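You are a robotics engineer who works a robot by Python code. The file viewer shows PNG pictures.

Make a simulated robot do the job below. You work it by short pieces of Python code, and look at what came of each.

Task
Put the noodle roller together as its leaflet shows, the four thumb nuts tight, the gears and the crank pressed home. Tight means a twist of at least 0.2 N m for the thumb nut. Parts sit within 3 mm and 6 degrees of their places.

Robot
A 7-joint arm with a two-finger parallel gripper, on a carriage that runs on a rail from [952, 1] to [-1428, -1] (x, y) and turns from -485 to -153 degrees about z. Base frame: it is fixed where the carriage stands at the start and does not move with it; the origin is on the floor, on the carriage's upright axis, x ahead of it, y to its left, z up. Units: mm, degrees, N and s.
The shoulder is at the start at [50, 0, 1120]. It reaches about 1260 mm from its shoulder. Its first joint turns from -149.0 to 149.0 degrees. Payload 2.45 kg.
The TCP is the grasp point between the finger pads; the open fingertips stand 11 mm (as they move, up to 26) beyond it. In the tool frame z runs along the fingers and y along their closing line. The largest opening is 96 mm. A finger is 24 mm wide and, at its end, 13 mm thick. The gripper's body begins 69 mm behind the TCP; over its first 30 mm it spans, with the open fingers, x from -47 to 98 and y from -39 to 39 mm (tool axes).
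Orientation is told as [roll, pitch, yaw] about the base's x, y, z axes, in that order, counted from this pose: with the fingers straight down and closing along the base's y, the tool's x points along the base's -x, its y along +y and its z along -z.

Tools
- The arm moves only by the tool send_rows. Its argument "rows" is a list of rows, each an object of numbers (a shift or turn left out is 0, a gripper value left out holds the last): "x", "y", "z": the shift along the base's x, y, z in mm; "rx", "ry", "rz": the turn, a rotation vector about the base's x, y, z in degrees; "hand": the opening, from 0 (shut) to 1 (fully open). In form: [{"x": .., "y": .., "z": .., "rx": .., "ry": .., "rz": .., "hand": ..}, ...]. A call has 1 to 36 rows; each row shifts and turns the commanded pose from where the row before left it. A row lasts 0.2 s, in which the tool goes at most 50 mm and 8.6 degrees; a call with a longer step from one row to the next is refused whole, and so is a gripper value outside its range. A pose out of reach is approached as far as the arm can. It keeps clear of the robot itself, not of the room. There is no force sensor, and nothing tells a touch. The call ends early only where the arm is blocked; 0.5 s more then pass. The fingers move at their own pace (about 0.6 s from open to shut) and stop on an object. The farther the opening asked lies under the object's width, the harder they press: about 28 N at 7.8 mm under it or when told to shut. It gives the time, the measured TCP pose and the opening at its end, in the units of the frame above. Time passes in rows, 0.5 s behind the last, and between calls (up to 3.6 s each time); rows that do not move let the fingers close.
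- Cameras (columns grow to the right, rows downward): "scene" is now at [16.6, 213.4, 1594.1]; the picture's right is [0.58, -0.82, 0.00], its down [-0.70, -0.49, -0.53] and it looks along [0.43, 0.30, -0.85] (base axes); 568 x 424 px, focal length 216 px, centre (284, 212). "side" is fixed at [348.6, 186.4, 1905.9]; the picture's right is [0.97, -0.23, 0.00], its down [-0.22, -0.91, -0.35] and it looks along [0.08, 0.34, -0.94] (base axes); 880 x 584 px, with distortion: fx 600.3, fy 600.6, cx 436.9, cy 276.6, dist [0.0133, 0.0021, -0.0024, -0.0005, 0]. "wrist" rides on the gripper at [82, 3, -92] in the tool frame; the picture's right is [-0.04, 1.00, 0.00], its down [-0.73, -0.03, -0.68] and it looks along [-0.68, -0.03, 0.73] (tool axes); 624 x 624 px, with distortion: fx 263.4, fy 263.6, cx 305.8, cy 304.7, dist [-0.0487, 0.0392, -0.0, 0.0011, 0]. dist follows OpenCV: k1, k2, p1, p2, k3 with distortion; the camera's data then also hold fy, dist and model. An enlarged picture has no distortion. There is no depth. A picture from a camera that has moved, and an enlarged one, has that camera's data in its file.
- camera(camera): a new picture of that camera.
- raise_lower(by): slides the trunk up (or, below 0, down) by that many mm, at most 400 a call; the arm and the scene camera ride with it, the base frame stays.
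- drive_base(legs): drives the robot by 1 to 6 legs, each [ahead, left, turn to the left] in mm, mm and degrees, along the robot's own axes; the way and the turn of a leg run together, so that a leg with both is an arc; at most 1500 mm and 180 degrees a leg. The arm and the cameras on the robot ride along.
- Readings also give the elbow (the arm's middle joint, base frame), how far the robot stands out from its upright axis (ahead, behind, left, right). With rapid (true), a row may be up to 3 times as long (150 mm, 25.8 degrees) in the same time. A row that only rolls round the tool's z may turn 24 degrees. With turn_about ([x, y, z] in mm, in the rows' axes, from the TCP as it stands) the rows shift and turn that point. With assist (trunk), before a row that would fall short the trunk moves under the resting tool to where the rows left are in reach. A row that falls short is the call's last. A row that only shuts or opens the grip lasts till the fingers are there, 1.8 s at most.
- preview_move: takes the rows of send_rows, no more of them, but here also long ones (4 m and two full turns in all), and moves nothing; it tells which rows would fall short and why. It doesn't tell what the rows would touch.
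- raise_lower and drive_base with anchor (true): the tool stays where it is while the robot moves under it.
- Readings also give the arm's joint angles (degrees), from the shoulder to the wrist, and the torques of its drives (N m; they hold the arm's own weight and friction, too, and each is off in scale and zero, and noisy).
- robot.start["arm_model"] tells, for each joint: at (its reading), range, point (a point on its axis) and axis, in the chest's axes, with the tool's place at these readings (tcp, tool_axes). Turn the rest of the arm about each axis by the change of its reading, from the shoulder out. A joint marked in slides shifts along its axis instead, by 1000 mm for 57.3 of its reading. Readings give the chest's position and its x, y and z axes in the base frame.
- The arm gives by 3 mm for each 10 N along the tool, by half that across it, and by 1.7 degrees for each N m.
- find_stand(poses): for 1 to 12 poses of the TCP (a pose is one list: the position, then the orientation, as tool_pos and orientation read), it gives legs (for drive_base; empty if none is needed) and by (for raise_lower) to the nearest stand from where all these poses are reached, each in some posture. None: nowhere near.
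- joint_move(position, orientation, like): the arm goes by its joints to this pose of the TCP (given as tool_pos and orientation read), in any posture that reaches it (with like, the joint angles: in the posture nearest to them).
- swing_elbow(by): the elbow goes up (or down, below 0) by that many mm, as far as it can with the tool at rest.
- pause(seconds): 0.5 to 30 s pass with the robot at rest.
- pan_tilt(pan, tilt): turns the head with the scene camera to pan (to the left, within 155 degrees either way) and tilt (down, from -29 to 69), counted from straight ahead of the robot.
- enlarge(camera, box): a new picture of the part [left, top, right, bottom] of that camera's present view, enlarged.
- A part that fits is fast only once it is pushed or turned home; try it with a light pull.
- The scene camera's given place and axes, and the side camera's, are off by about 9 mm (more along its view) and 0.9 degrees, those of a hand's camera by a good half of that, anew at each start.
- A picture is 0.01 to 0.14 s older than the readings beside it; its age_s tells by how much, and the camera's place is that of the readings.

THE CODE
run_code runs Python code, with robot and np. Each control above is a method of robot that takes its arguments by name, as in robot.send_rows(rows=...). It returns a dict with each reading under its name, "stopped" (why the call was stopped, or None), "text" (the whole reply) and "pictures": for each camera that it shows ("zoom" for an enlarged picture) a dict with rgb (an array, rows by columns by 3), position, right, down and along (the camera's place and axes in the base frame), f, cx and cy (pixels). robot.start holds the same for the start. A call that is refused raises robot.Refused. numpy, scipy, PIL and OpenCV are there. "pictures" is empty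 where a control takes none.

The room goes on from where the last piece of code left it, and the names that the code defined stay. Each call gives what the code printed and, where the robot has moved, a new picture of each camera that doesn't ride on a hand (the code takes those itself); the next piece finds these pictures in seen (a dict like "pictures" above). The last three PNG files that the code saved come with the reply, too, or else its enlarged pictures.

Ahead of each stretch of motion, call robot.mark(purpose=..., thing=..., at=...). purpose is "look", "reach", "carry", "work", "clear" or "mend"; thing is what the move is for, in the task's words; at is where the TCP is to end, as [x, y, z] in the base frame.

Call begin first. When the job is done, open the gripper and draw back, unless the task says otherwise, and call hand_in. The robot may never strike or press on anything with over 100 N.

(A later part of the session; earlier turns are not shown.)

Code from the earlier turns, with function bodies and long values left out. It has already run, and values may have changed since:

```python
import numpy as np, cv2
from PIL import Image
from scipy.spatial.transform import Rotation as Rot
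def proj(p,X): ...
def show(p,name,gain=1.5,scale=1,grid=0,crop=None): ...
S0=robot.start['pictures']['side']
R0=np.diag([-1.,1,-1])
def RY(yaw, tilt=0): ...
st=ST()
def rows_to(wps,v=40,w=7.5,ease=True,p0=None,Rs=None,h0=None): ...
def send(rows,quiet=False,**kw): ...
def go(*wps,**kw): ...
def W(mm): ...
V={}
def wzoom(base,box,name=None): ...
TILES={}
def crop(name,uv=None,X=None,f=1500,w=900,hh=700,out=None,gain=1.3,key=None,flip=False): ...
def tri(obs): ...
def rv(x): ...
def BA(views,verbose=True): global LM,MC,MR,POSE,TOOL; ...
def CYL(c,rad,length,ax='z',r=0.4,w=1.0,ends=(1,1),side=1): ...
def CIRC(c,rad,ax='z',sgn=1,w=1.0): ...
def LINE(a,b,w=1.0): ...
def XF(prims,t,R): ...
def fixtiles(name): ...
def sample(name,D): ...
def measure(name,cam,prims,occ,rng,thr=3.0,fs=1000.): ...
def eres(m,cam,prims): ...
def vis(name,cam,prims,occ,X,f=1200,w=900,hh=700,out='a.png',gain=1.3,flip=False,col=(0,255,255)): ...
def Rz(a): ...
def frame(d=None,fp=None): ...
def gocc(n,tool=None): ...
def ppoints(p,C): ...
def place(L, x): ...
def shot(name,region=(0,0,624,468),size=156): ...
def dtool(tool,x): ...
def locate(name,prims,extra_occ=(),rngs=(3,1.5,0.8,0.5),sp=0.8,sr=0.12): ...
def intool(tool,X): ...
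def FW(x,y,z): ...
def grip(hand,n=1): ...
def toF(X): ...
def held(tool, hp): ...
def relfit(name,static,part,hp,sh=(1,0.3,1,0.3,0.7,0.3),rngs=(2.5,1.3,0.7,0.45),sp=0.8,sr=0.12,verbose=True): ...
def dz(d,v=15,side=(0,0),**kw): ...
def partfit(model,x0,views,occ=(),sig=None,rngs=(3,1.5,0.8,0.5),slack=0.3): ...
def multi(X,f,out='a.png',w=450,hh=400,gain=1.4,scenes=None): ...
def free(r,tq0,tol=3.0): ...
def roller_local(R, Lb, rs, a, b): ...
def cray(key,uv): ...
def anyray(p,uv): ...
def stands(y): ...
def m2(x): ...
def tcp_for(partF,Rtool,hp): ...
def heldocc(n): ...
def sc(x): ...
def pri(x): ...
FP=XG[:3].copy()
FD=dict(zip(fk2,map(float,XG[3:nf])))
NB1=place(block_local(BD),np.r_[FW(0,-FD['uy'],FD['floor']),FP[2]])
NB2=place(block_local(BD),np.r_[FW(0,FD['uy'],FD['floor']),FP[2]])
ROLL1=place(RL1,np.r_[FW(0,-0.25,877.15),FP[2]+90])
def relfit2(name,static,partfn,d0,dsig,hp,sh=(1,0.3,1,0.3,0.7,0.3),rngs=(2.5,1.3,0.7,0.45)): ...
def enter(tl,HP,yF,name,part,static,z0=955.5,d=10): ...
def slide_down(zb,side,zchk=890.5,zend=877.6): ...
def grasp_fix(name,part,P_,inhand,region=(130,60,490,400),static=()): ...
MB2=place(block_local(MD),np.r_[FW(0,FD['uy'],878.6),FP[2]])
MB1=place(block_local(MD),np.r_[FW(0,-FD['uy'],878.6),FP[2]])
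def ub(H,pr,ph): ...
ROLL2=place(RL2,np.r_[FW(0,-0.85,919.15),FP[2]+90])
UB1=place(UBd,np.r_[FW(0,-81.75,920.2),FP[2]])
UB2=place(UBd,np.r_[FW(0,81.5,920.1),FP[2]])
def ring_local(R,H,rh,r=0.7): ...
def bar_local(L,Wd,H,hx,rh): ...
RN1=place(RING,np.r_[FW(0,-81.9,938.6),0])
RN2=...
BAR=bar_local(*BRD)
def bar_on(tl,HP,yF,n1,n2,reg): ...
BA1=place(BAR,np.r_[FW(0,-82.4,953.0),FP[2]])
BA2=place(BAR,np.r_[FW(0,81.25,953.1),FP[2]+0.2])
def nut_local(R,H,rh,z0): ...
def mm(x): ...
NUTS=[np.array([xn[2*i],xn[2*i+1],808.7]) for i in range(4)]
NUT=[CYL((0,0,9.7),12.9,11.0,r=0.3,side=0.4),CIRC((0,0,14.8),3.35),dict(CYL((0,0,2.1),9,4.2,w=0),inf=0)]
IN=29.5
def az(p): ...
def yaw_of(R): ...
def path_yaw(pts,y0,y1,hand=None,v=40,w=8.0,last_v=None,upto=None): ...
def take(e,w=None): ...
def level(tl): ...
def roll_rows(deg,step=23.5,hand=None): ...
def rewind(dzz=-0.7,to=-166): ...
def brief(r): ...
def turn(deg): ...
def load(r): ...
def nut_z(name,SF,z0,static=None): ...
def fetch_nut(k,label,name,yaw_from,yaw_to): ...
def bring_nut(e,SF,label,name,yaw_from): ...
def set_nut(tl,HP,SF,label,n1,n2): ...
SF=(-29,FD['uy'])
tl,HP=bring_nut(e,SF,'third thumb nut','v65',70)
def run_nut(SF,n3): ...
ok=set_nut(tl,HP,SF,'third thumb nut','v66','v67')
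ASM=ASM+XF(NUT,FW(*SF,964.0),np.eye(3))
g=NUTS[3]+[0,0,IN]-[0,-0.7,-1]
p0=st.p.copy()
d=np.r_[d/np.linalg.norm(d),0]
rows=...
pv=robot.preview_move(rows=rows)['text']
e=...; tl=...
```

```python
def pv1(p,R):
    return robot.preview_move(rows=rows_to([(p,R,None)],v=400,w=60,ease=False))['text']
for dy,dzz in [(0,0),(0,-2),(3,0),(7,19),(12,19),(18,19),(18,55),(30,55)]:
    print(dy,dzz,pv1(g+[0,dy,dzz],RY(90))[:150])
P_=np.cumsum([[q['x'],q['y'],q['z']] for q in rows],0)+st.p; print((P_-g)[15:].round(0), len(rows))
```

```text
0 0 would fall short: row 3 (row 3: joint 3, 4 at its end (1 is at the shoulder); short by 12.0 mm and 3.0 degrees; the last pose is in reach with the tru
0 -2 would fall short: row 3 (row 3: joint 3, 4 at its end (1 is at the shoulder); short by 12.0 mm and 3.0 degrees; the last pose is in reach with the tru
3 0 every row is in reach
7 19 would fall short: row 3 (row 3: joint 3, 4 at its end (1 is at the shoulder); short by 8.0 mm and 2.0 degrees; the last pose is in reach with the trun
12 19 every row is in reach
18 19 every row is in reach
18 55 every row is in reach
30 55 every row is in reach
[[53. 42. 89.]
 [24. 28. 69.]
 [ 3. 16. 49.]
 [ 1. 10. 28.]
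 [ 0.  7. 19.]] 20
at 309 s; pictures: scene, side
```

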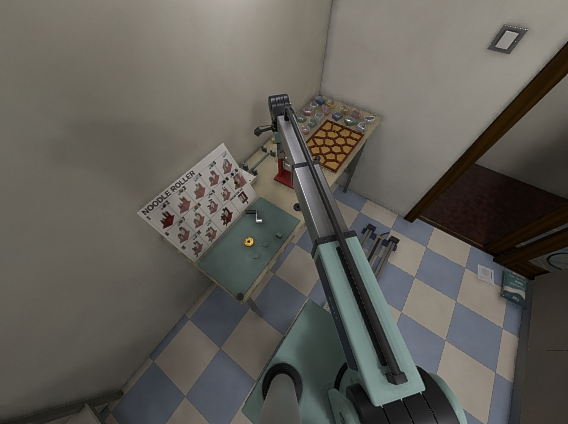

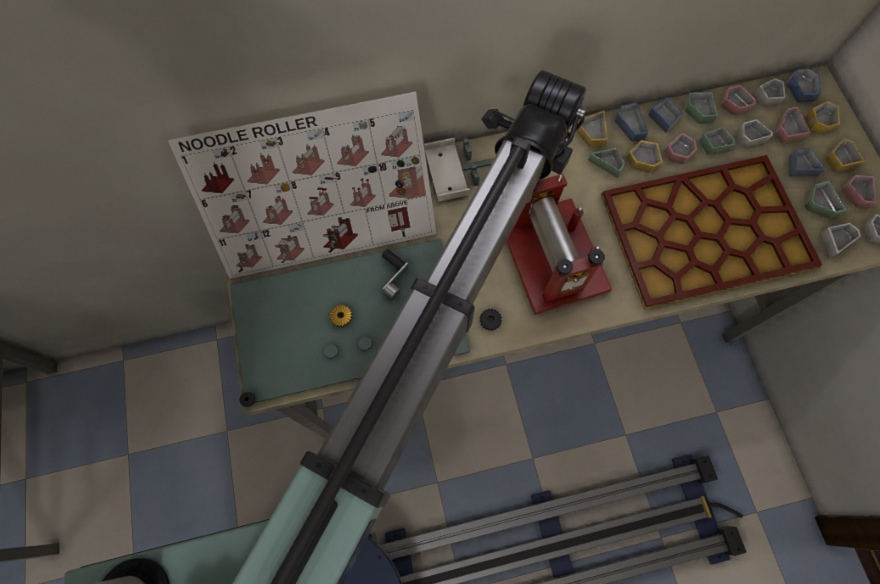

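```python
Rg=rv([-5,0,0])@RY(0); zt=Rg[:,2]
c=NUTS[3]+[0,0,9.7]
g=c-zt*(IN-9.7)-[0,-0.7,-1]
wps=[(p0+[0,0,24],None,None,25),(p0+d*30+[0,0,34],None,W(40)),(g+[70,50,100],rv([-4,0,0])@RY(-3),None),(g-zt*55+[3,10,0],Rg,None),(g-zt*20,None,None,22)]
rows=rows_to(wps)
pv=robot.preview_move(rows=rows+rows_to([(g,None,None)],p0=g-zt*20,Rs=Rg,h0=W(40),v=10))['text']; print(pv)
if pv.startswith('every'):
    robot.mark(purpose='reach',thing='fourth thumb nut',at=list(map(float,g)))
    send(rows)
    shot('v69',(130,60,490,400)); tl=locate('v69',place(NUT,np.r_[NUTS[3],0]),sp=1.2); dd=intool(tl,c); print(dd); e=tl[1]@(dd-[0,0,IN-9.7])
    vis('v69',POSE['v69'],place(NUT,np.r_[NUTS[3],0]),gocc('v69'),NUTS[3]+[0,0,12],f=900,w=600,hh=400,out='a.png',gain=2)
```

```text
every row is in reach
t 313.2 pos [53.1, 444.8, 856.3] ori [-4.8, -0.2, 0.5] w 40.5 | err [-1.9 -1.1 -2.7] [ 0.2 -0.2  0.5] | q [-89.7, 74.5, 0.6, 0.6, -0.2, -79.4, 89.2] tq [2.19, 15.43, -8.14, -7.59, -0.11, -0.07, -0.2] chest z 1201.2
   v69 pts 96 / 97 med|e| 0.11
v69 tcp [ 54.15 446.5  857.11] [-4.82 -0.13  0.56] vs prior [ 0.98  1.19  0.86  0.01 -0.    0.  ] sd [0.43 0.13 0.6  0.12 0.12 0.12] vs cmd [-0.8   0.65 -1.94] [ 0.18 -0.13  0.56]
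[-0.66548168 -1.55437504 38.98323563]
at 313 s; pictures: scene, side, a.png
```

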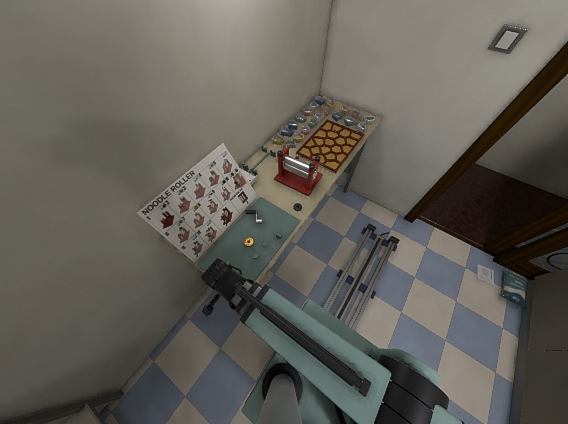

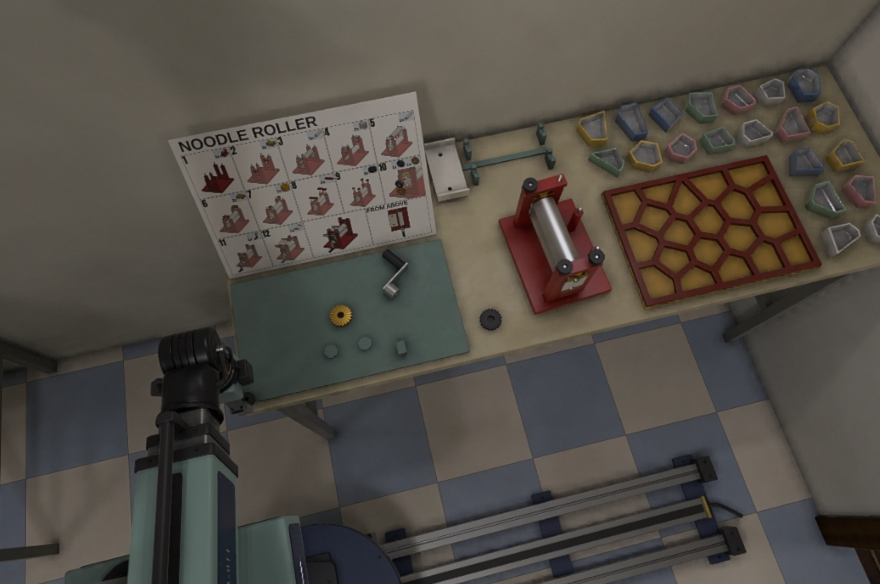

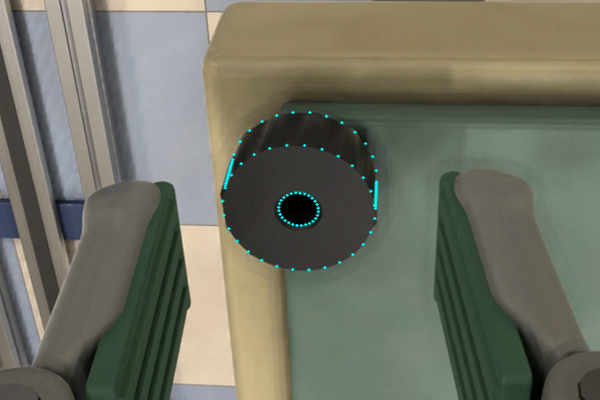

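```python
go((st.p+e*0.5+[0,-0.7,0],None,W(35)),(st.p+e+[0,0,0.3],None,None),v=10,quiet=True); grip(0)
SF=(29,FD['uy']); HP=(np.array([0,0,IN]),R0.T.copy())
tgt=FW(*SF,980+IN)-[0.2,-0.4,-1.8]; Y0=az(tgt)+166
robot.mark(purpose='carry',thing='fourth thumb nut',at=list(map(float,FW(*SF,997))))
p0=st.p.copy(); d=(tgt-p0)[:2]; d=np.r_[d/np.linalg.norm(d),0]
a=p0+d*150+[0,15,0]; a[2]=965; b=tgt-d*125; b[2]=1030; m=(a+b)/2
rows=rows_to([(p0+[6,16,40],rv([-4,0,0])@RY(8),None,30),(a,RY(62),None),(m,RY(118),None),(b,RY(174),None),(tgt-d*8+[0,0,16],RY(Y0),None),(tgt,None,None,15)],w=8.2)
pv=robot.preview_move(rows=rows)['text']; print(pv,len(rows))
if pv.startswith('every'):
    send(rows)
    shot('v70',(0,0,624,420))
    tl,HP=relfit('v70',ASM,NUT,HP,sh=(1,.3,1,2,1,.01))
    vis(*st.scene,held(tl,HP)[0]+[0,0,5],f=1100,w=700,hh=550,out='a.png',gain=1.6)
```

```text
t 314.9 pos [53.8, 440.9, 838.8] ori [-4.8, -0.2, 0.5] w 27.3 | err [-1.9 -1.8 -1.6] [ 0.2 -0.2  0.5] | q [-89.5, 72.2, 0.6, 0.6, -0.2, -77.1, 89.0] tq [2.13, 15.55, -8.77, -8.64, -0.21, -0.11, -0.22] chest z 1201.1
every row is in reach 29
t 321.3 pos [688.7, 668.5, 1007.7] ori [-0.1, 0.1, -147.1] w 27.3 | err [ 0.1 -1.3 -3.6] [ 0.14 -0.03  0.6 ] | q [-46.2, 91.5, 13.3, 13.3, 0.1, -91.3, -166.7] tq [2.46, 34.6, 1.1, 0.57, -0.26, 0.06, -0.13] chest z 1201.1
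   v70 pts 1637 / 1753 med|e| 0.22
v70 tcp [ 689.47  668.09 1008.39] [   0.06    0.12 -146.96] vs prior [ 0.89 -0.59  0.54 -0.12 -0.07  0.09] vs cmd [ 0.9  -1.73 -2.91] [ 0.02 -0.13  0.74]
  in hand [ 0.77 -0.04 30.17] change [ 0.77 -0.04  0.67 -1.95 -0.31  0.  ] sd [0.11 0.08 0.11 0.04 0.04 0.03 0.46 0.19 0.51 0.85 0.74 0.01]
  part in frame [ 30.32  80.83 978.22] [   2.01   -0.19 -151.19]
at 321 s; pictures: scene, side, a.png
```

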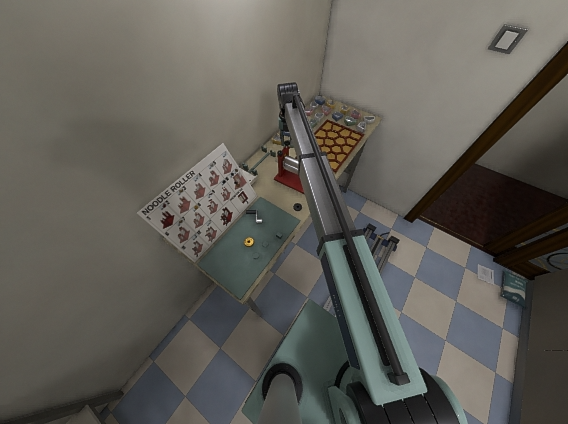

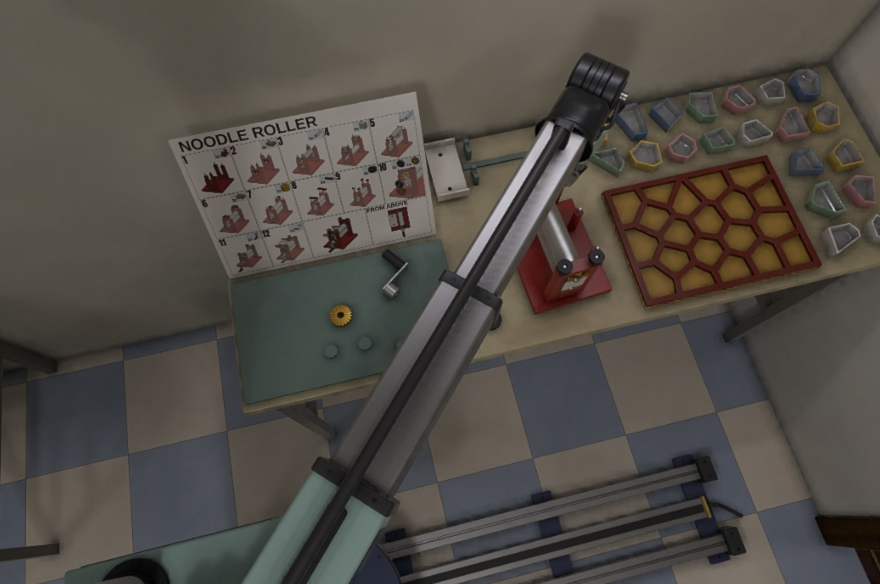

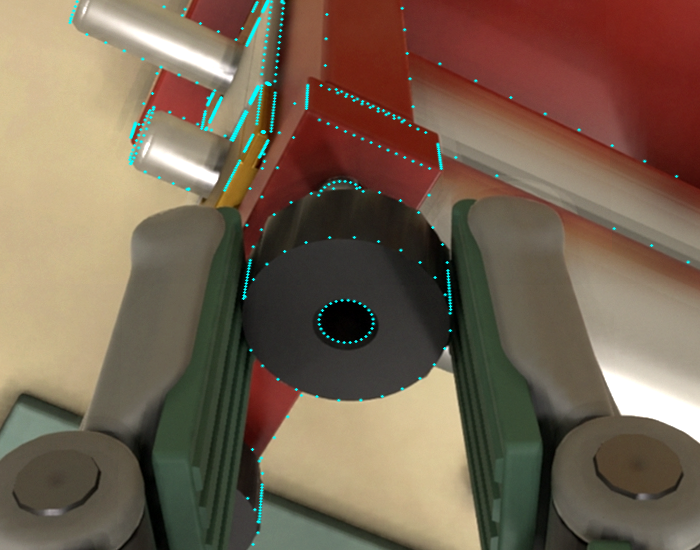

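```python
t=held(tl,HP)[0]
c_=POSE['v70']; uv=proj(dict(V['v70'],position=c_[0],right=c_[1][:,0],down=c_[1][:,1],along=c_[1][:,2]),t+[0,0,10])[0]
TILES['v70'].append(wzoom('v70',[uv[0]-52,uv[1]-52,uv[0]+52,uv[1]+52])); fixtiles('v70')
ims=[]
for roll in (0,-2.5,-5):
    hp=(np.array([0.5,-0.15,30.0])+np.array([0,-np.radians(roll)*9.7,0]),rv([roll,0,0])@R0.T)
    tl_,h_=relfit('v70',ASM,NUT,hp,sh=(1,.5,1,.01,1,.01),rngs=(1.2,0.6,0.4))
    pr=XF(NUT,*held(tl_,h_)); R_=held(tl_,h_)[1]; t_=held(tl_,h_)[0]
    m=measure('v70',POSE['v70'],pr,gocc('v70'),0.5); print('roll',roll,'rms',np.sqrt(np.mean(eres(m,POSE['v70'],pr)**2)).round(3),len(m['idx']))
    pr+=[LINE(t_+R_@[13.4*np.cos(a),13.4*np.sin(a),4.2],t_+R_@[13.4*np.cos(a),13.4*np.sin(a),15.2]) for a in np.radians([160,180,200])]
    ims.append(vis('v70',POSE['v70'],pr,[],t+[0,0,10],f=1750,w=420,hh=480,out=None,gain=3.0))
Image.fromarray(np.hstack(ims)).save('a.png')
vis('v70',POSE['v70'],[],[],t+[0,0,10],f=3300,w=900,hh=850,out='b.png',gain=3.5);
```

```text
v70 pts 1407 / 1737 med|e| 0.28
v70 tcp [ 689.95  669.04 1009.53] [  -0.17    0.22 -146.95] vs prior [ 1.37  0.36  1.69  0.13 -0.03  0.1 ] vs cmd [ 1.38 -0.78 -1.77] [ 0.26 -0.09  0.75]
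  in hand [ 0.81 -0.47 30.16] change [ 0.31 -0.32  0.16 -0.   -0.21 -0.  ] sd [0.13 0.1  0.14 0.05 0.04 0.03 0.48 0.09 0.55 0.01 0.78 0.01]
  part in frame [ 30.69  82.27 979.37] [  -0.17    0.01 -151.17]
roll 0 rms 0.201 71
   v70 pts 1424 / 1752 med|e| 0.27
v70 tcp [ 689.95  669.04 1009.53] [  -0.17    0.22 -146.95] vs prior [ 1.37  0.36  1.69  0.13 -0.03  0.1 ] vs cmd [ 1.38 -0.78 -1.77] [ 0.26 -0.09  0.75]
  in hand [ 0.82  0.13 30.05] change [ 0.32 -0.14  0.05 -0.   -0.4   0.  ] sd [0.13 0.1  0.14 0.05 0.04 0.03 0.45 0.08 0.5  0.01 0.74 0.01]
  part in frame [ 30.99  81.76 979.49] [   2.33   -0.19 -151.17]
roll -2.5 rms 0.17 89
   v70 pts 1428 / 1752 med|e| 0.28
v70 tcp [ 689.95  669.04 1009.53] [  -0.17    0.22 -146.95] vs prior [ 1.37  0.36  1.69  0.13 -0.03  0.1 ] vs cmd [ 1.38 -0.78 -1.77] [ 0.26 -0.09  0.75]
  in hand [ 0.77  0.7  30.09] change [ 0.27  0.    0.09  0.   -0.37  0.  ] sd [0.13 0.1  0.14 0.05 0.04 0.03 0.46 0.08 0.52 0.01 0.76 0.01]
  part in frame [ 31.22  81.23 979.45] [   4.83   -0.15 -151.17]
roll -5 rms 0.184 92
at 321 s; pictures: a.png, b.png
```

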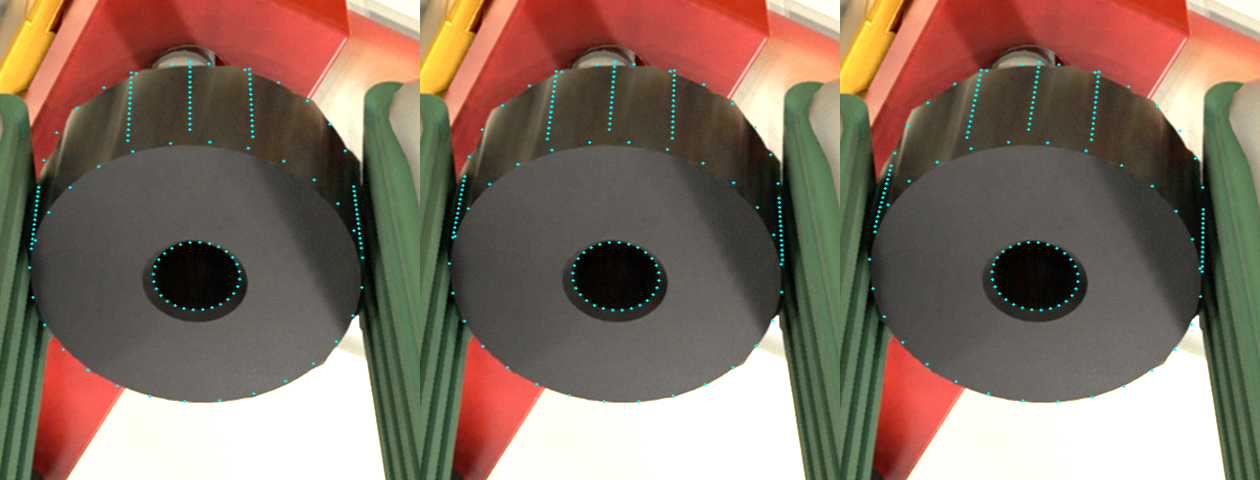

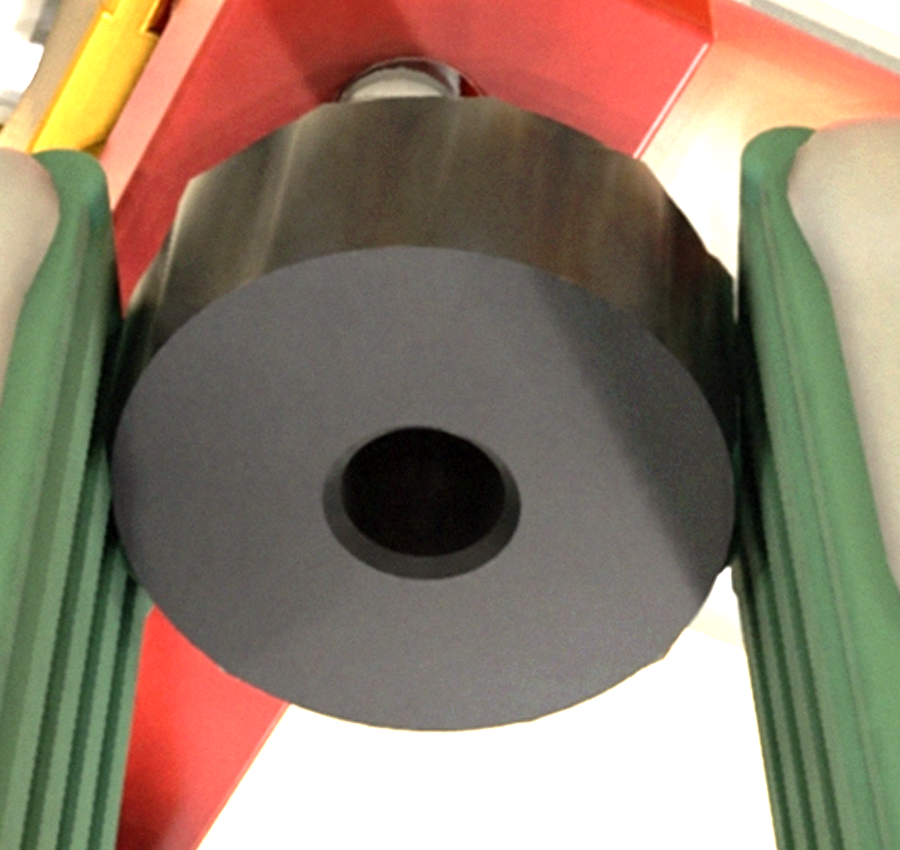

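```python
N_F=[XF(NUT,FW(a,b,964.05),np.eye(3)) for a,b in((-29,-FD['uy']),(29,-FD['uy']),(-29,FD['uy']),(29,FD['uy']))]
CORE=frame()+NB1+NB2+ROLL1+MB1+MB2+ROLL2+UB2+UB1+RN1+RN2
def barF(x): return XF(BAR,FW(x[0],x[1],x[2]),Rz(FP[2]+x[3])@rv([0,x[4],0]))
occ=[dict(p,w=0,inf=1.5) for p in barF([0,81.3,953.6,0,0])]
hp=(np.array([0.8,0.5,30.1]),rv([-4.3,0,0])@R0.T)
tl,HP=relfit('v70',CORE+BA1+N_F[0]+N_F[1]+N_F[2]+occ,NUT,hp,sh=(1,.5,1,.8,.5,.01),rngs=(3,1.5,0.8,0.5))
xb=partfit(barF,[0,81.3,953.6,0,-1],['v70'],occ=[dict(p,w=0) for p in CORE+N_F[2]+XF(NUT,*held(tl,HP))],sig=[.4,.4,1,.6,2],slack=0.05,rngs=(2,1,0.5))
BA2=barF(xb); ASM=CORE+BA1+BA2+N_F[0]+N_F[1]+N_F[2]
vis('v70',POSE['v70'],ASM+XF(NUT,*held(tl,HP)),gocc('v70'),FW(29,81.8,965),f=1000,w=800,hh=600,out='a.png',gain=1.6);
```

```text
v70 pts 1543 / 1640 med|e| 0.22
v70 tcp [ 689.68  668.2  1008.27] [   0.06    0.05 -146.99] vs prior [ 1.09 -0.48  0.43 -0.15 -0.02  0.06] vs cmd [ 1.11 -1.62 -3.03] [-0.02 -0.08  0.71]
  in hand [ 0.95  0.49 29.95] change [ 0.15 -0.01 -0.15  0.18 -0.12  0.  ] sd [0.12 0.09 0.12 0.04 0.05 0.03 0.42 0.16 0.5  0.65 0.46 0.01]
  part in frame [ 30.93  80.53 978.32] [   4.17   -0.06 -151.21]
   v70 pts 54 / 54 med|e| 0.10
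fit [  0.33  81.41 952.75  -0.     0.55] sd [0.32 0.24 0.72 0.37 0.91] slack [-0. -0.  0.]
at 321 s; pictures: a.png
```

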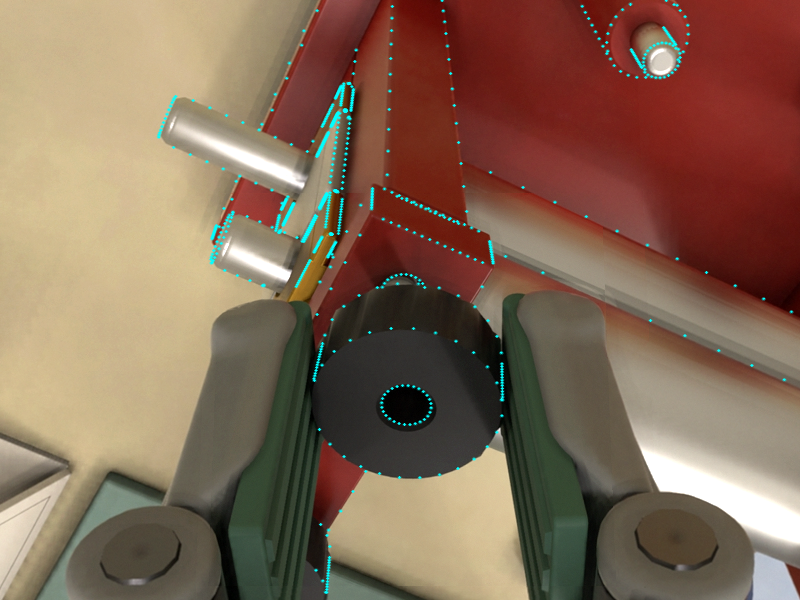

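```python
def upright(tl,hp,tgtF):
    t,R=held(tl,hp); dR=Rot.from_rotvec(np.cross(R[:,2],[0,0,1.])).as_matrix()
    pn=FW(*tgtF)-dR@tl[1]@hp[0]; return st.p+pn-tl[0],dR@st.R
Rlev=level(tl)@st.R
p1,R1=upright(tl,HP,(*SF,978.3))
go((p1,R1,None),w=2.5,ease=False)
shot('v71',(0,0,624,420)); tl,HP=relfit('v71',ASM,NUT,HP,sh=(.2,.1,.2,.4,.2,.01),rngs=(3,1.5,0.8,0.5))
vis(*st.scene,FW(29,81.8,975),f=900,w=600,hh=450,out='a.png',gain=1.6);
```

```text
t 322.1 pos [687.5, 667.9, 1010.2] ori [-4.2, 0.0, -147.0] w 27.3 | err [-0.2 -1.2 -1. ] [0.02 0.03 0.7 ] | q [-45.3, 91.5, 13.2, 13.2, 4.0, -90.7, -167.5] tq [2.33, 34.4, 1.51, 1.27, -0.13, 0.11, -0.17] chest z 1201.1
   v71 pts 1717 / 1814 med|e| 0.22
v71 tcp [ 688.36  667.82 1009.21] [  -3.92   -0.05 -146.96] vs prior [ 0.65  0.05 -0.66 -0.22 -0.05  0.02] vs cmd [ 0.64 -1.28 -2.03] [-0.24 -0.08  0.75]
  in hand [ 0.97  0.48 29.96] change [ 0.02 -0.01  0.01 -0.01 -0.01  0.  ] sd [0.09 0.07 0.1  0.04 0.04 0.02 0.14 0.08 0.16 0.32 0.19 0.01]
  part in frame [ 28.55  82.07 979.29] [   0.21   -0.18 -151.17]
at 322 s; pictures: scene, side, a.png
```

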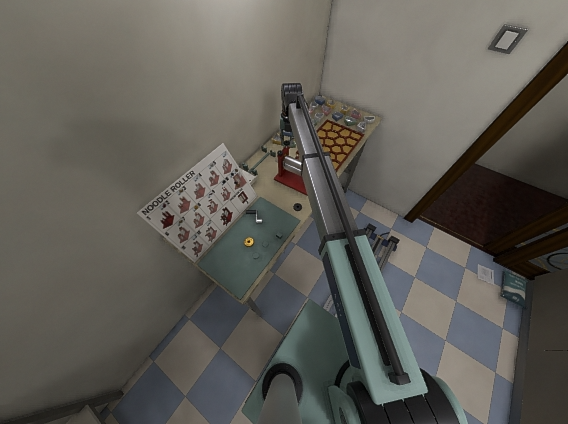

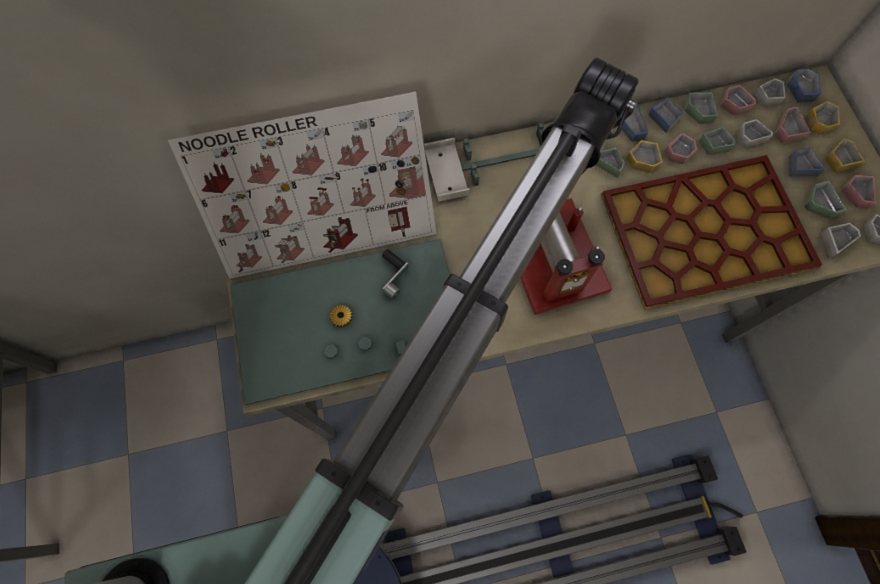

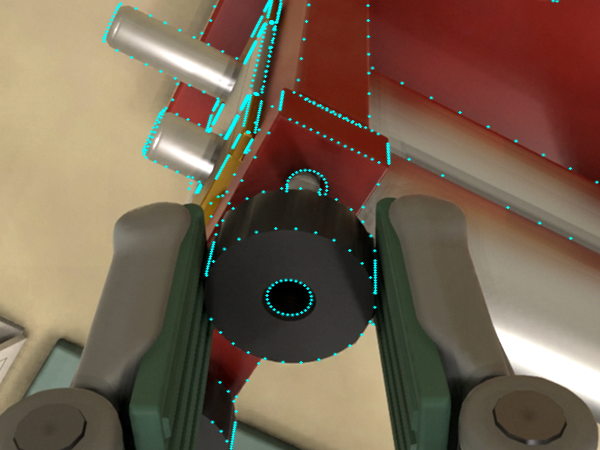

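```python
t=held(tl,HP)[0]; e=FW(*SF,0)-t; e[2]=0; tq0=st.last['joint torques'][1]
r=go((st.p+e+[0,0,977.3-t[2]],None,None,2.5),(st.p+e+[0,0,967.8-t[2]],None,None,4),ease=False)
shot('v72',(0,0,624,420)); z1=nut_z('v72',SF,968.2)
if abs(z1-968.1)<0.9:
    robot.mark(purpose='mend',thing='fourth thumb nut',at=list(map(float,FW(*SF,998))))
    grip(W(35))
    off=TOOL['v71'][0]-V['v71']['cp']
    go((FW(*SF,968.1+30.2)-off,level(TOOL['v72'])@st.R,None),w=2.5,ease=False)
    shot('v73',(0,0,624,420)); nut_z('v73',SF,968.2); d=intool(TOOL['v73'],FW(*SF,968.1)); print(d)
show(V[list(V)[-1]],'a.png')
```

```text
t 323.3 pos [689.2, 667.7, 999.1] ori [-3.8, -0.1, -147.2] w 27.7 | err [ 1.  -1.2 -0.6] [-0.37 -0.11  0.5 ] | q [-45.4, 90.8, 13.2, 13.2, 3.8, -90.0, -167.5] tq [1.69, 34.5, 0.22, -0.07, 0.18, 0.12, -0.23] chest z 1201.1
   v72 pts 1584 / 1667 med|e| 0.23
v72 tcp [688.72 667.66 997.9 ] [  -3.74   -0.05 -147.  ] vs prior [-0.15 -0.29 -0.9  -0.03 -0.06  0.12] sd [0.1  0.07 0.1  0.04 0.04 0.03] vs cmd [ 0.53 -1.21 -1.85] [-0.39 -0.19  0.7 ]
   v72 pts 92 / 95 med|e| 0.12
fit [ -0.02   0.04 967.85] sd [0.14 0.1  0.23] slack [ 0. -0.  0.]
nut bottom 967.85 in hand 30.1
t 324.1 pos [687.7, 666.6, 998.6] ori [-4.0, -0.1, -147.1] w 35.2 | err [-0.5 -2.3 -1.1] [-0.2  0.   0.6] | q [-45.4, 90.8, 13.2, 13.2, 3.9, -90.0, -167.6] tq [1.5, 34.5, 0.72, 0.33, -0.12, -0.03, -0.16] chest z 1201.1
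t 325.2 pos [687.8, 667.9, 998.3] ori [-0.6, 0.0, -147.1] w 35.2 | err [-0.3 -2.8 -2. ] [0.09 0.17 0.6 ] | q [-46.2, 90.8, 13.3, 13.3, 0.5, -90.6, -166.7] tq [0.93, 35.01, 0.76, 0.45, -0.3, 0.0, -0.1] chest z 1201.1
   v73 pts 1573 / 1661 med|e| 0.22
v73 tcp [688.6  668.83 997.98] [  -0.43    0.08 -146.97] vs prior [ 0.65  0.57 -0.19 -0.1  -0.13  0.1 ] sd [0.09 0.07 0.1  0.04 0.04 0.03] vs cmd [ 0.48 -1.87 -2.35] [-0.01  0.02  0.73]
   v73 pts 97 / 97 med|e| 0.10
fit [ -0.03   0.06 968.13] sd [0.13 0.1  0.22] slack [ 0. -0.  0.]
nut bottom 968.13 in hand 29.9
[ 0.42282462 -0.1803548  29.88505646]
at 325 s; pictures: scene, side, a.png
```

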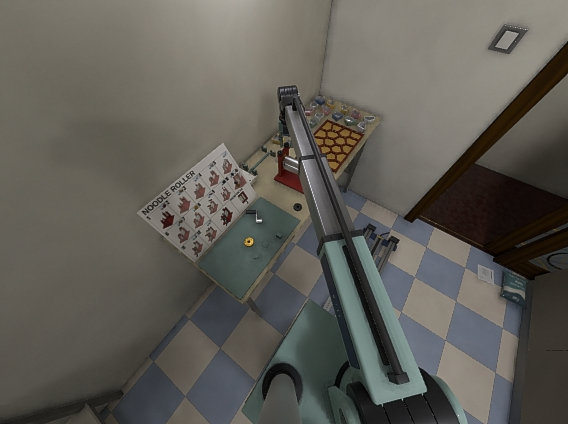

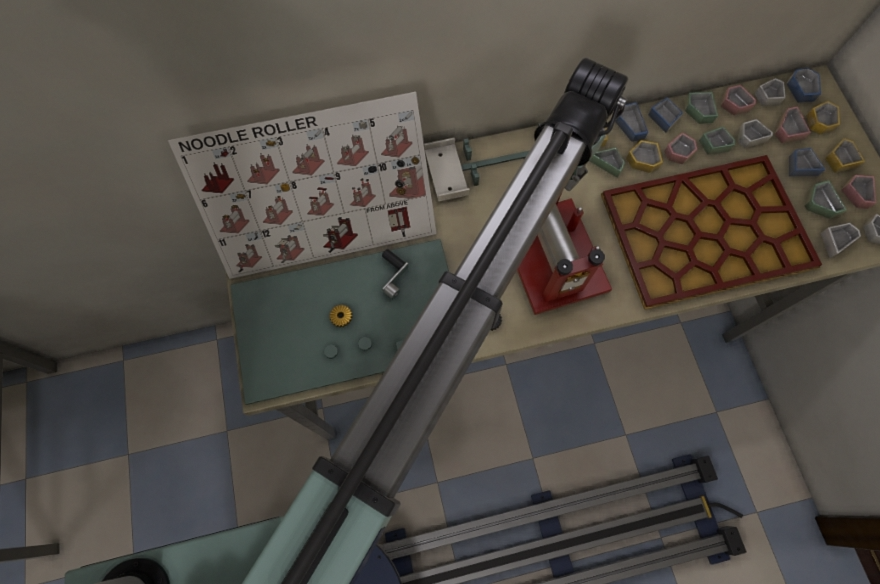

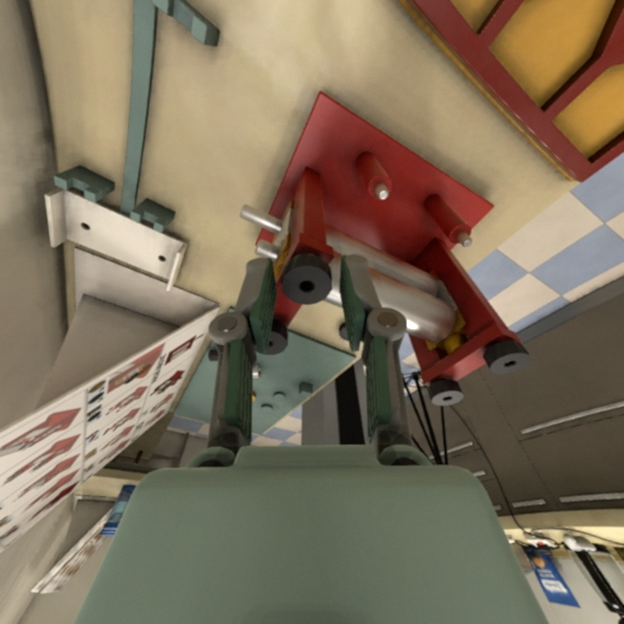

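```python
robot.mark(purpose='work',thing='fourth thumb nut',at=list(map(float,FW(*SF,993.8))))
e=TOOL['v73'][1]@(d*[1,1,0])
send([dict(x=float(e[0]),y=float(e[1])),dict(hand=0.0),dict(z=-1.2)],quiet=True)
turn(166-st.last['joint angles'][6])
shot('v74',(0,0,624,420)); z2=nut_z('v74',SF,967.2)
if z2<967.65: zn=run_nut(SF,'v75')
else: show(V['v74'],'a.png')
```

```text
q7 166.1 tq7 -0.09 tq2 35.1 z 996.2 w 26.7 yawerr 0.80
   v74 pts 969 / 1059 med|e| 0.18
v74 tcp [688.56 668.87 996.72] [  -0.12    0.39 -119.67] vs prior [ 0.41  0.33  0.44 -0.06  0.07  0.09] sd [0.12 0.09 0.15 0.04 0.05 0.03] vs cmd [ 0.18 -2.21 -2.41] [-0.02 -0.24  0.83]
   v74 pts 95 / 95 med|e| 0.14
fit [ -0.03   0.03 966.82] sd [0.11 0.13 0.23] slack [ 0. -0.  0.]
nut bottom 966.82 in hand 29.9
   q7 166.0 tq7 -0.09 tq2 37.65 z 995.3 w 26.7 yawerr 0.60
   q7 165.9 tq7 -0.16 tq2 39.71 z 996.4 w 25.7 yawerr 0.80
   q7 166.1 tq7 -0.1 tq2 40.38 z 994.4 w 25.9 yawerr 0.60
   q7 69.3 tq7 0.36 tq2 35.46 z 995.5 w 25.8 yawerr 1.50
total 1533 load 0.49
   v75 pts 1577 / 1717 med|e| 0.20
v75 tcp [687.98 669.89 996.08] [  0.22   0.2  -22.99] vs prior [-0.01  0.2   0.54 -0.01 -0.14 -0.08] sd [0.07 0.05 0.1  0.03 0.04 0.02] vs cmd [-0.4  -1.19 -0.55] [-0.14 -0.06  1.41]
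   v75 pts 60 / 63 med|e| 0.13
fit [ -0.    -0.01 964.15] sd [0.14 0.11 0.24] slack [0. 0. 0.]
nut bottom 964.15 in hand 31.9
at 363 s; pictures: scene, side, a.png
```

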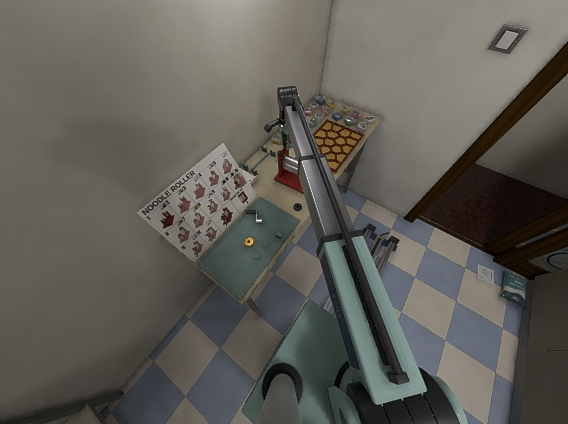

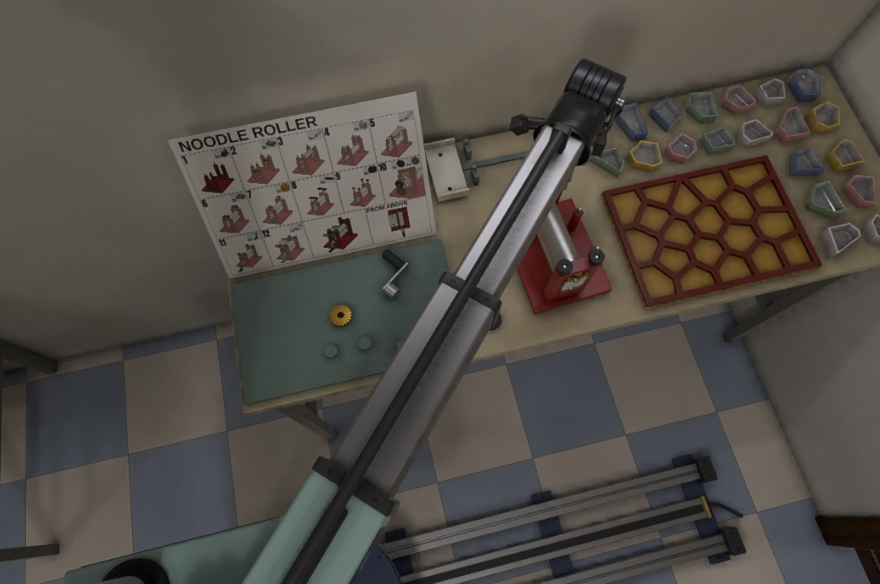

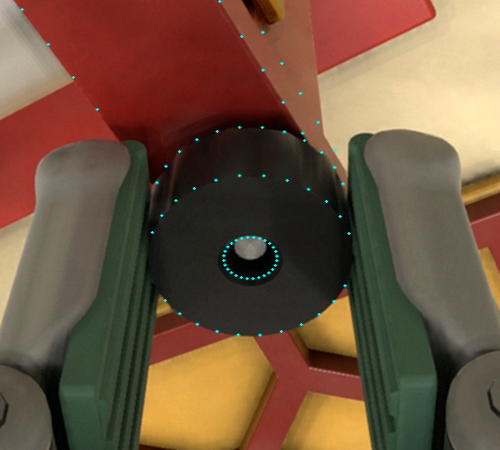

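```python
robot.mark(purpose='clear',thing='fourth thumb nut',at=list(map(float,FW(*SF,1020))))
grip(W(36))
ASM=CORE+BA1+BA2+sum(N_F,[])
def gear_simple(Rr,H,rh): return [dict(CYL((0,0,H/2),Rr,H,w=0),inf=-0.5),CIRC((0,0,H),rh,w=2)]
def topview(name,c,half=26,s=14,gain=2.5,cam=None):
    C,Rc=cam or POSE[name]; n=int(2*half*s); u,v=np.meshgrid(np.arange(n),np.arange(n))
    X=np.stack([c[0]+(u-n/2)/s,c[1]-(v-n/2)/s,c[2]+0*u],-1); col,ok=sample(name,(X-C)@Rc); return np.clip(col*gain,0,255).astype(np.uint8)
xk=partfit(lambda x:XF(gear_simple(19,12,x[3]),x[:3]-[0,0,12],np.eye(3)),[523.8,487.7,812,6.5],['v1','v2','v3','v27','v34','side'],sig=[2,2,2,1],rngs=(1.5,1,0.5))
xg=partfit(lambda x:XF(gear_simple(19,12,x[3]),x[:3]-[0,0,12],np.eye(3)),[246.3,559.3,820.5,6.5],['v30','v41','v22','side','scene'],sig=[2,2,2,1],rngs=(2,1,0.5),slack=0.5)
Image.fromarray(np.hstack([topview('v2',xk,s=11),topview('side',xg,s=11,gain=1.6)])).save('a.png')
crop('v2',X=tri([('v2c',(785,712)),(S0,(401,184))])[0],f=3000,w=800,hh=700,out='b.png',flip=True);
```

```text
t 364.8 pos [687.9, 670.1, 995.0] ori [0.2, 0.3, -23.6] w 35.8 | err [-0.5 -1.  -1.6] [-0.11  0.04  0.8 ] | q [-46.3, 90.6, 13.3, 13.3, 0.3, -90.5, 69.9] tq [1.36, 34.23, 0.58, 0.42, -0.21, 0.03, -0.11] chest z 1201.1
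   v1 pts 28 / 28 med|e| 0.09
   v2 pts 27 / 28 med|e| 0.07
   v3 pts 26 / 28 med|e| 0.18
   v27 pts 28 / 28 med|e| 0.12
   v34 pts 26 / 28 med|e| 0.23
   side pts 28 / 28 med|e| 0.11
fit [524.1  487.71 811.58   6.69] sd [0.17 0.14 0.28 0.03] slack [-0.3 -0.5 -0.1 -0.4  0.1 -0.1  0.4  0.   0.3  0.2  0.1 -0.2  0.1  0.3  0.1  0.1  0.2  0. ]
   v30 pts 14 / 14 med|e| 0.03
   v41 pts 28 / 28 med|e| 0.03
   v22 pts 28 / 28 med|e| 0.03
   side pts 28 / 28 med|e| 0.14
   scene pts 28 / 28 med|e| 0.19
fit [246.61 559.78 818.98   6.26] sd [0.28 0.29 0.46 0.03] slack [ 0.3  0.  -0.  -0.1  0.2 -0.1 -0.4 -0.4  0.2  0.3  0.1 -0.1  0.   0.3  0.1]
at 365 s; pictures: scene, side, a.png, b.png
```

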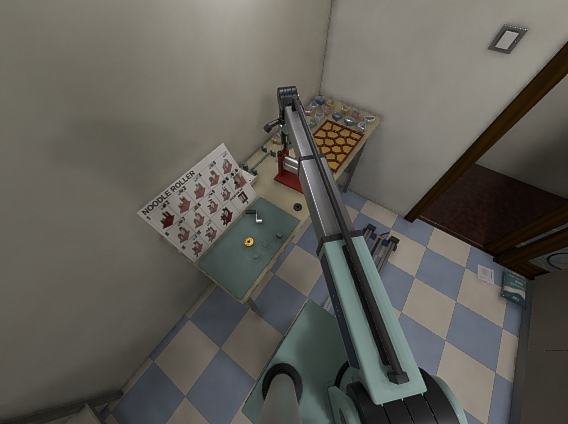

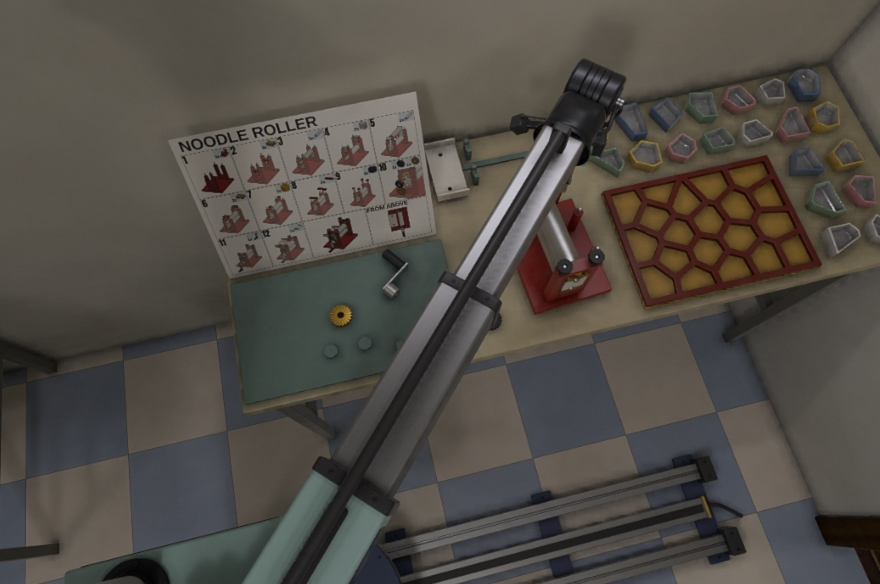

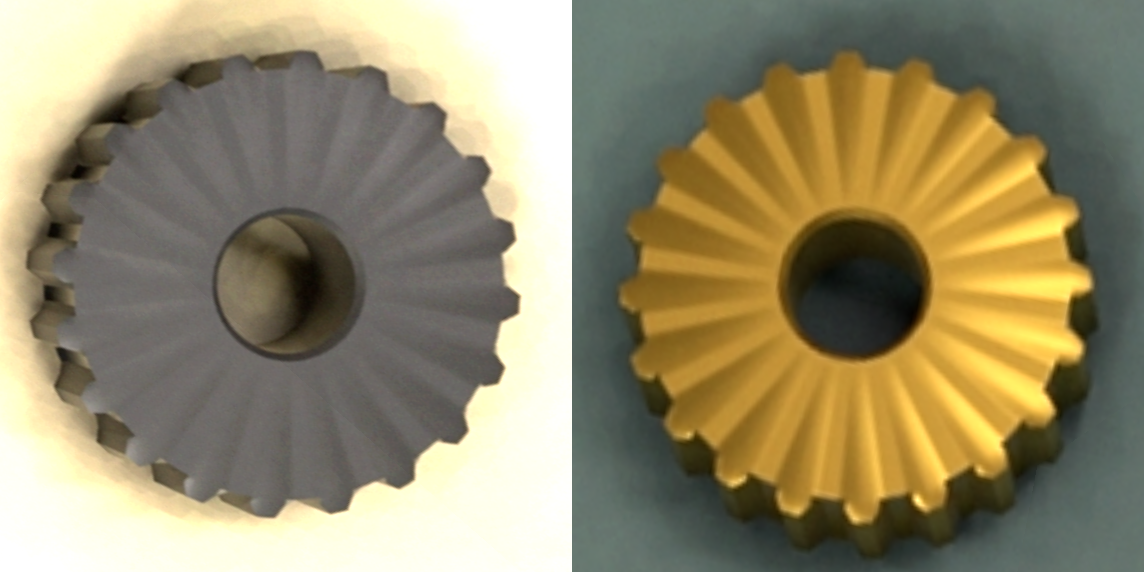

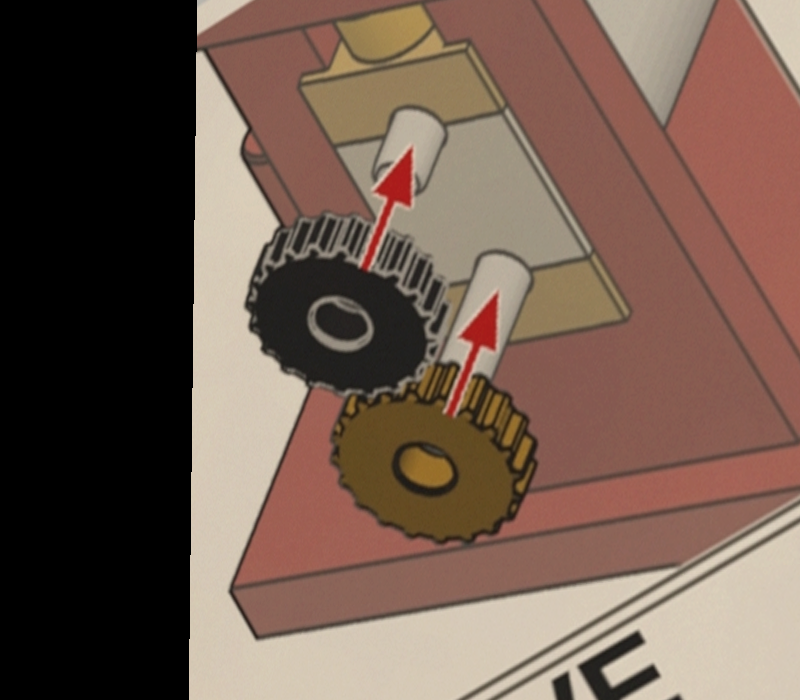

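```python
_pp1=ppoints
def ppoints(p,C):
    if p['k']=='pts': return p['X']@p['R'].T+p['c'],p['T']@p['R'].T,p['W']*p['w']
    return _pp1(p,C)
def gear_local(H=11.8,Rt=21.2,Rr=19.6,rh=6.25,ch=0.7,N=22,wb=1.0):
    X=[];Tn=[];Wt=[]
    for k in range(N):
        Rk=Rz(k*360/N)
        for z,w in((H,1.0),(0.0,0.7)):
            for q,t in(((Rt,0,z),(0,1,0)),(((Rt+Rr)/2-0.05,1.15,z),(-1.6,0.9,0)),(((Rt+Rr)/2-0.05,-1.15,z),(1.6,0.9,0))):
                X.append(Rk@q);Tn.append(Rk@(np.array(t)/np.linalg.norm(t)));Wt.append(w*(1 if q[1]==0 else 0.6))
            Rh=Rz((k+0.5)*360/N); X.append(Rh@[Rr,0,z]);Tn.append(Rh@[0,1,0]);Wt.append(w*0.8)
    L=[dict(k='pts',c=np.zeros(3),R=np.eye(3),h=np.zeros(3),r=0,w=1.0,X=np.array(X),T=np.array(Tn),W=np.array(Wt))]
    L+=[dict(CYL((0,0,H/2),Rr+0.3,H,w=0),inf=-0.5),CIRC((0,0,H),rh+ch,w=wb)]
    return L
GK=partfit(lambda x:place(gear_local(H=x[4],Rt=x[5],Rr=x[6],ch=x[7]),x[:4]),[524.1,487.7,800,-3.5,11.8,21.2,19.6,0.7],['v1','v2','v3','v27','v34','v40','side'],sig=[1,1,.5,4,1,.5,.5,.3],rngs=(1.0,0.6,0.4))
S1=st.scenes
GB=partfit(lambda x:place(gear_local(H=x[4],Rt=x[5],Rr=x[6],ch=x[7]),x[:4]),[246.6,559.8,808.6,2.5,GK[4],GK[5],GK[6],0.7],['v30','v41','v22','side'],sig=[1,1,.3,4,.5,.3,.3,.3],rngs=(1.0,0.6,0.4),slack=0.5)
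ims=[vis(*s_,G[:3]+[0,0,6],f=8*np.linalg.norm(s_[1][0]-G[:3]),w=400,hh=400,out=None,gain=1.8) for s_,G in((S1[2],GK),(S1[4],GK),(st.scenes[1],GB))]
Image.fromarray(np.hstack(ims)).save('a.png')
GEAR=gear_local(H=GK[4],Rt=GK[5],Rr=GK[6],ch=GK[7]); GH=GK[4]
GI=np.array([-9.7,0,18.5])   # gear centre in the tool frame
Rg=RY(-75,68); c=GB[:3]+[0,0,GH/2]; g=c-Rg@GI
p0=st.p.copy()
wps=[(p0+[0,0,24],None,None,25),(p0+[-30,-5,34],RY(-30,3),W(45)),([430,615,985],RY(-60,35),W(56)),(g+[15,8,75],RY(-75,66),None),(g+[0,0,24],Rg,None,22)]
rows=rows_to(wps); print(len(rows),g)
print(robot.preview_move(rows=rows+rows_to([(g,None,None)],p0=g+[0,0,24],Rs=Rg,h0=W(56),v=12))['text'])
```

```text
v1 pts 136 / 165 med|e| 0.21
   v2 pts 118 / 162 med|e| 0.16
   v3 pts 99 / 160 med|e| 0.06
   v27 pts 102 / 123 med|e| 0.15
   v34 pts 115 / 167 med|e| 0.16
   v40 pts 0 / 0 med|e| -1.00
   side pts 117 / 118 med|e| 0.99
fit [524.22 487.81 800.18  -3.37  11.65  21.22  19.61   0.7 ] sd [0.16 0.14 0.3  0.37 0.24 0.07 0.08 0.04] slack [-0.1  0.  -0.   0.  -0.1  0.   0.   0.1 -0.   0.  -0.  -0.  -0.1 -0.1 -0.1  0.   0.   0.   0.4  0.5  0.2]
   v30 pts 70 / 98 med|e| 0.15
   v41 pts 89 / 123 med|e| 0.14
   v22 pts 105 / 155 med|e| 0.11
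   side pts 168 / 168 med|e| 0.88
fit [246.53 559.86 808.52   2.68  11.59  21.13  19.6    0.66] sd [0.28 0.29 0.26 0.49 0.26 0.1  0.1  0.06] slack [ 0.2  0.2  0.2  0.1  0.1 -0.  -0.4 -0.4  0.   0.2 -0.  -0. ]
17 [250.03045395 546.79784265 830.27053348]
every row is in reach
at 365 s; pictures: scene, side, a.png
```

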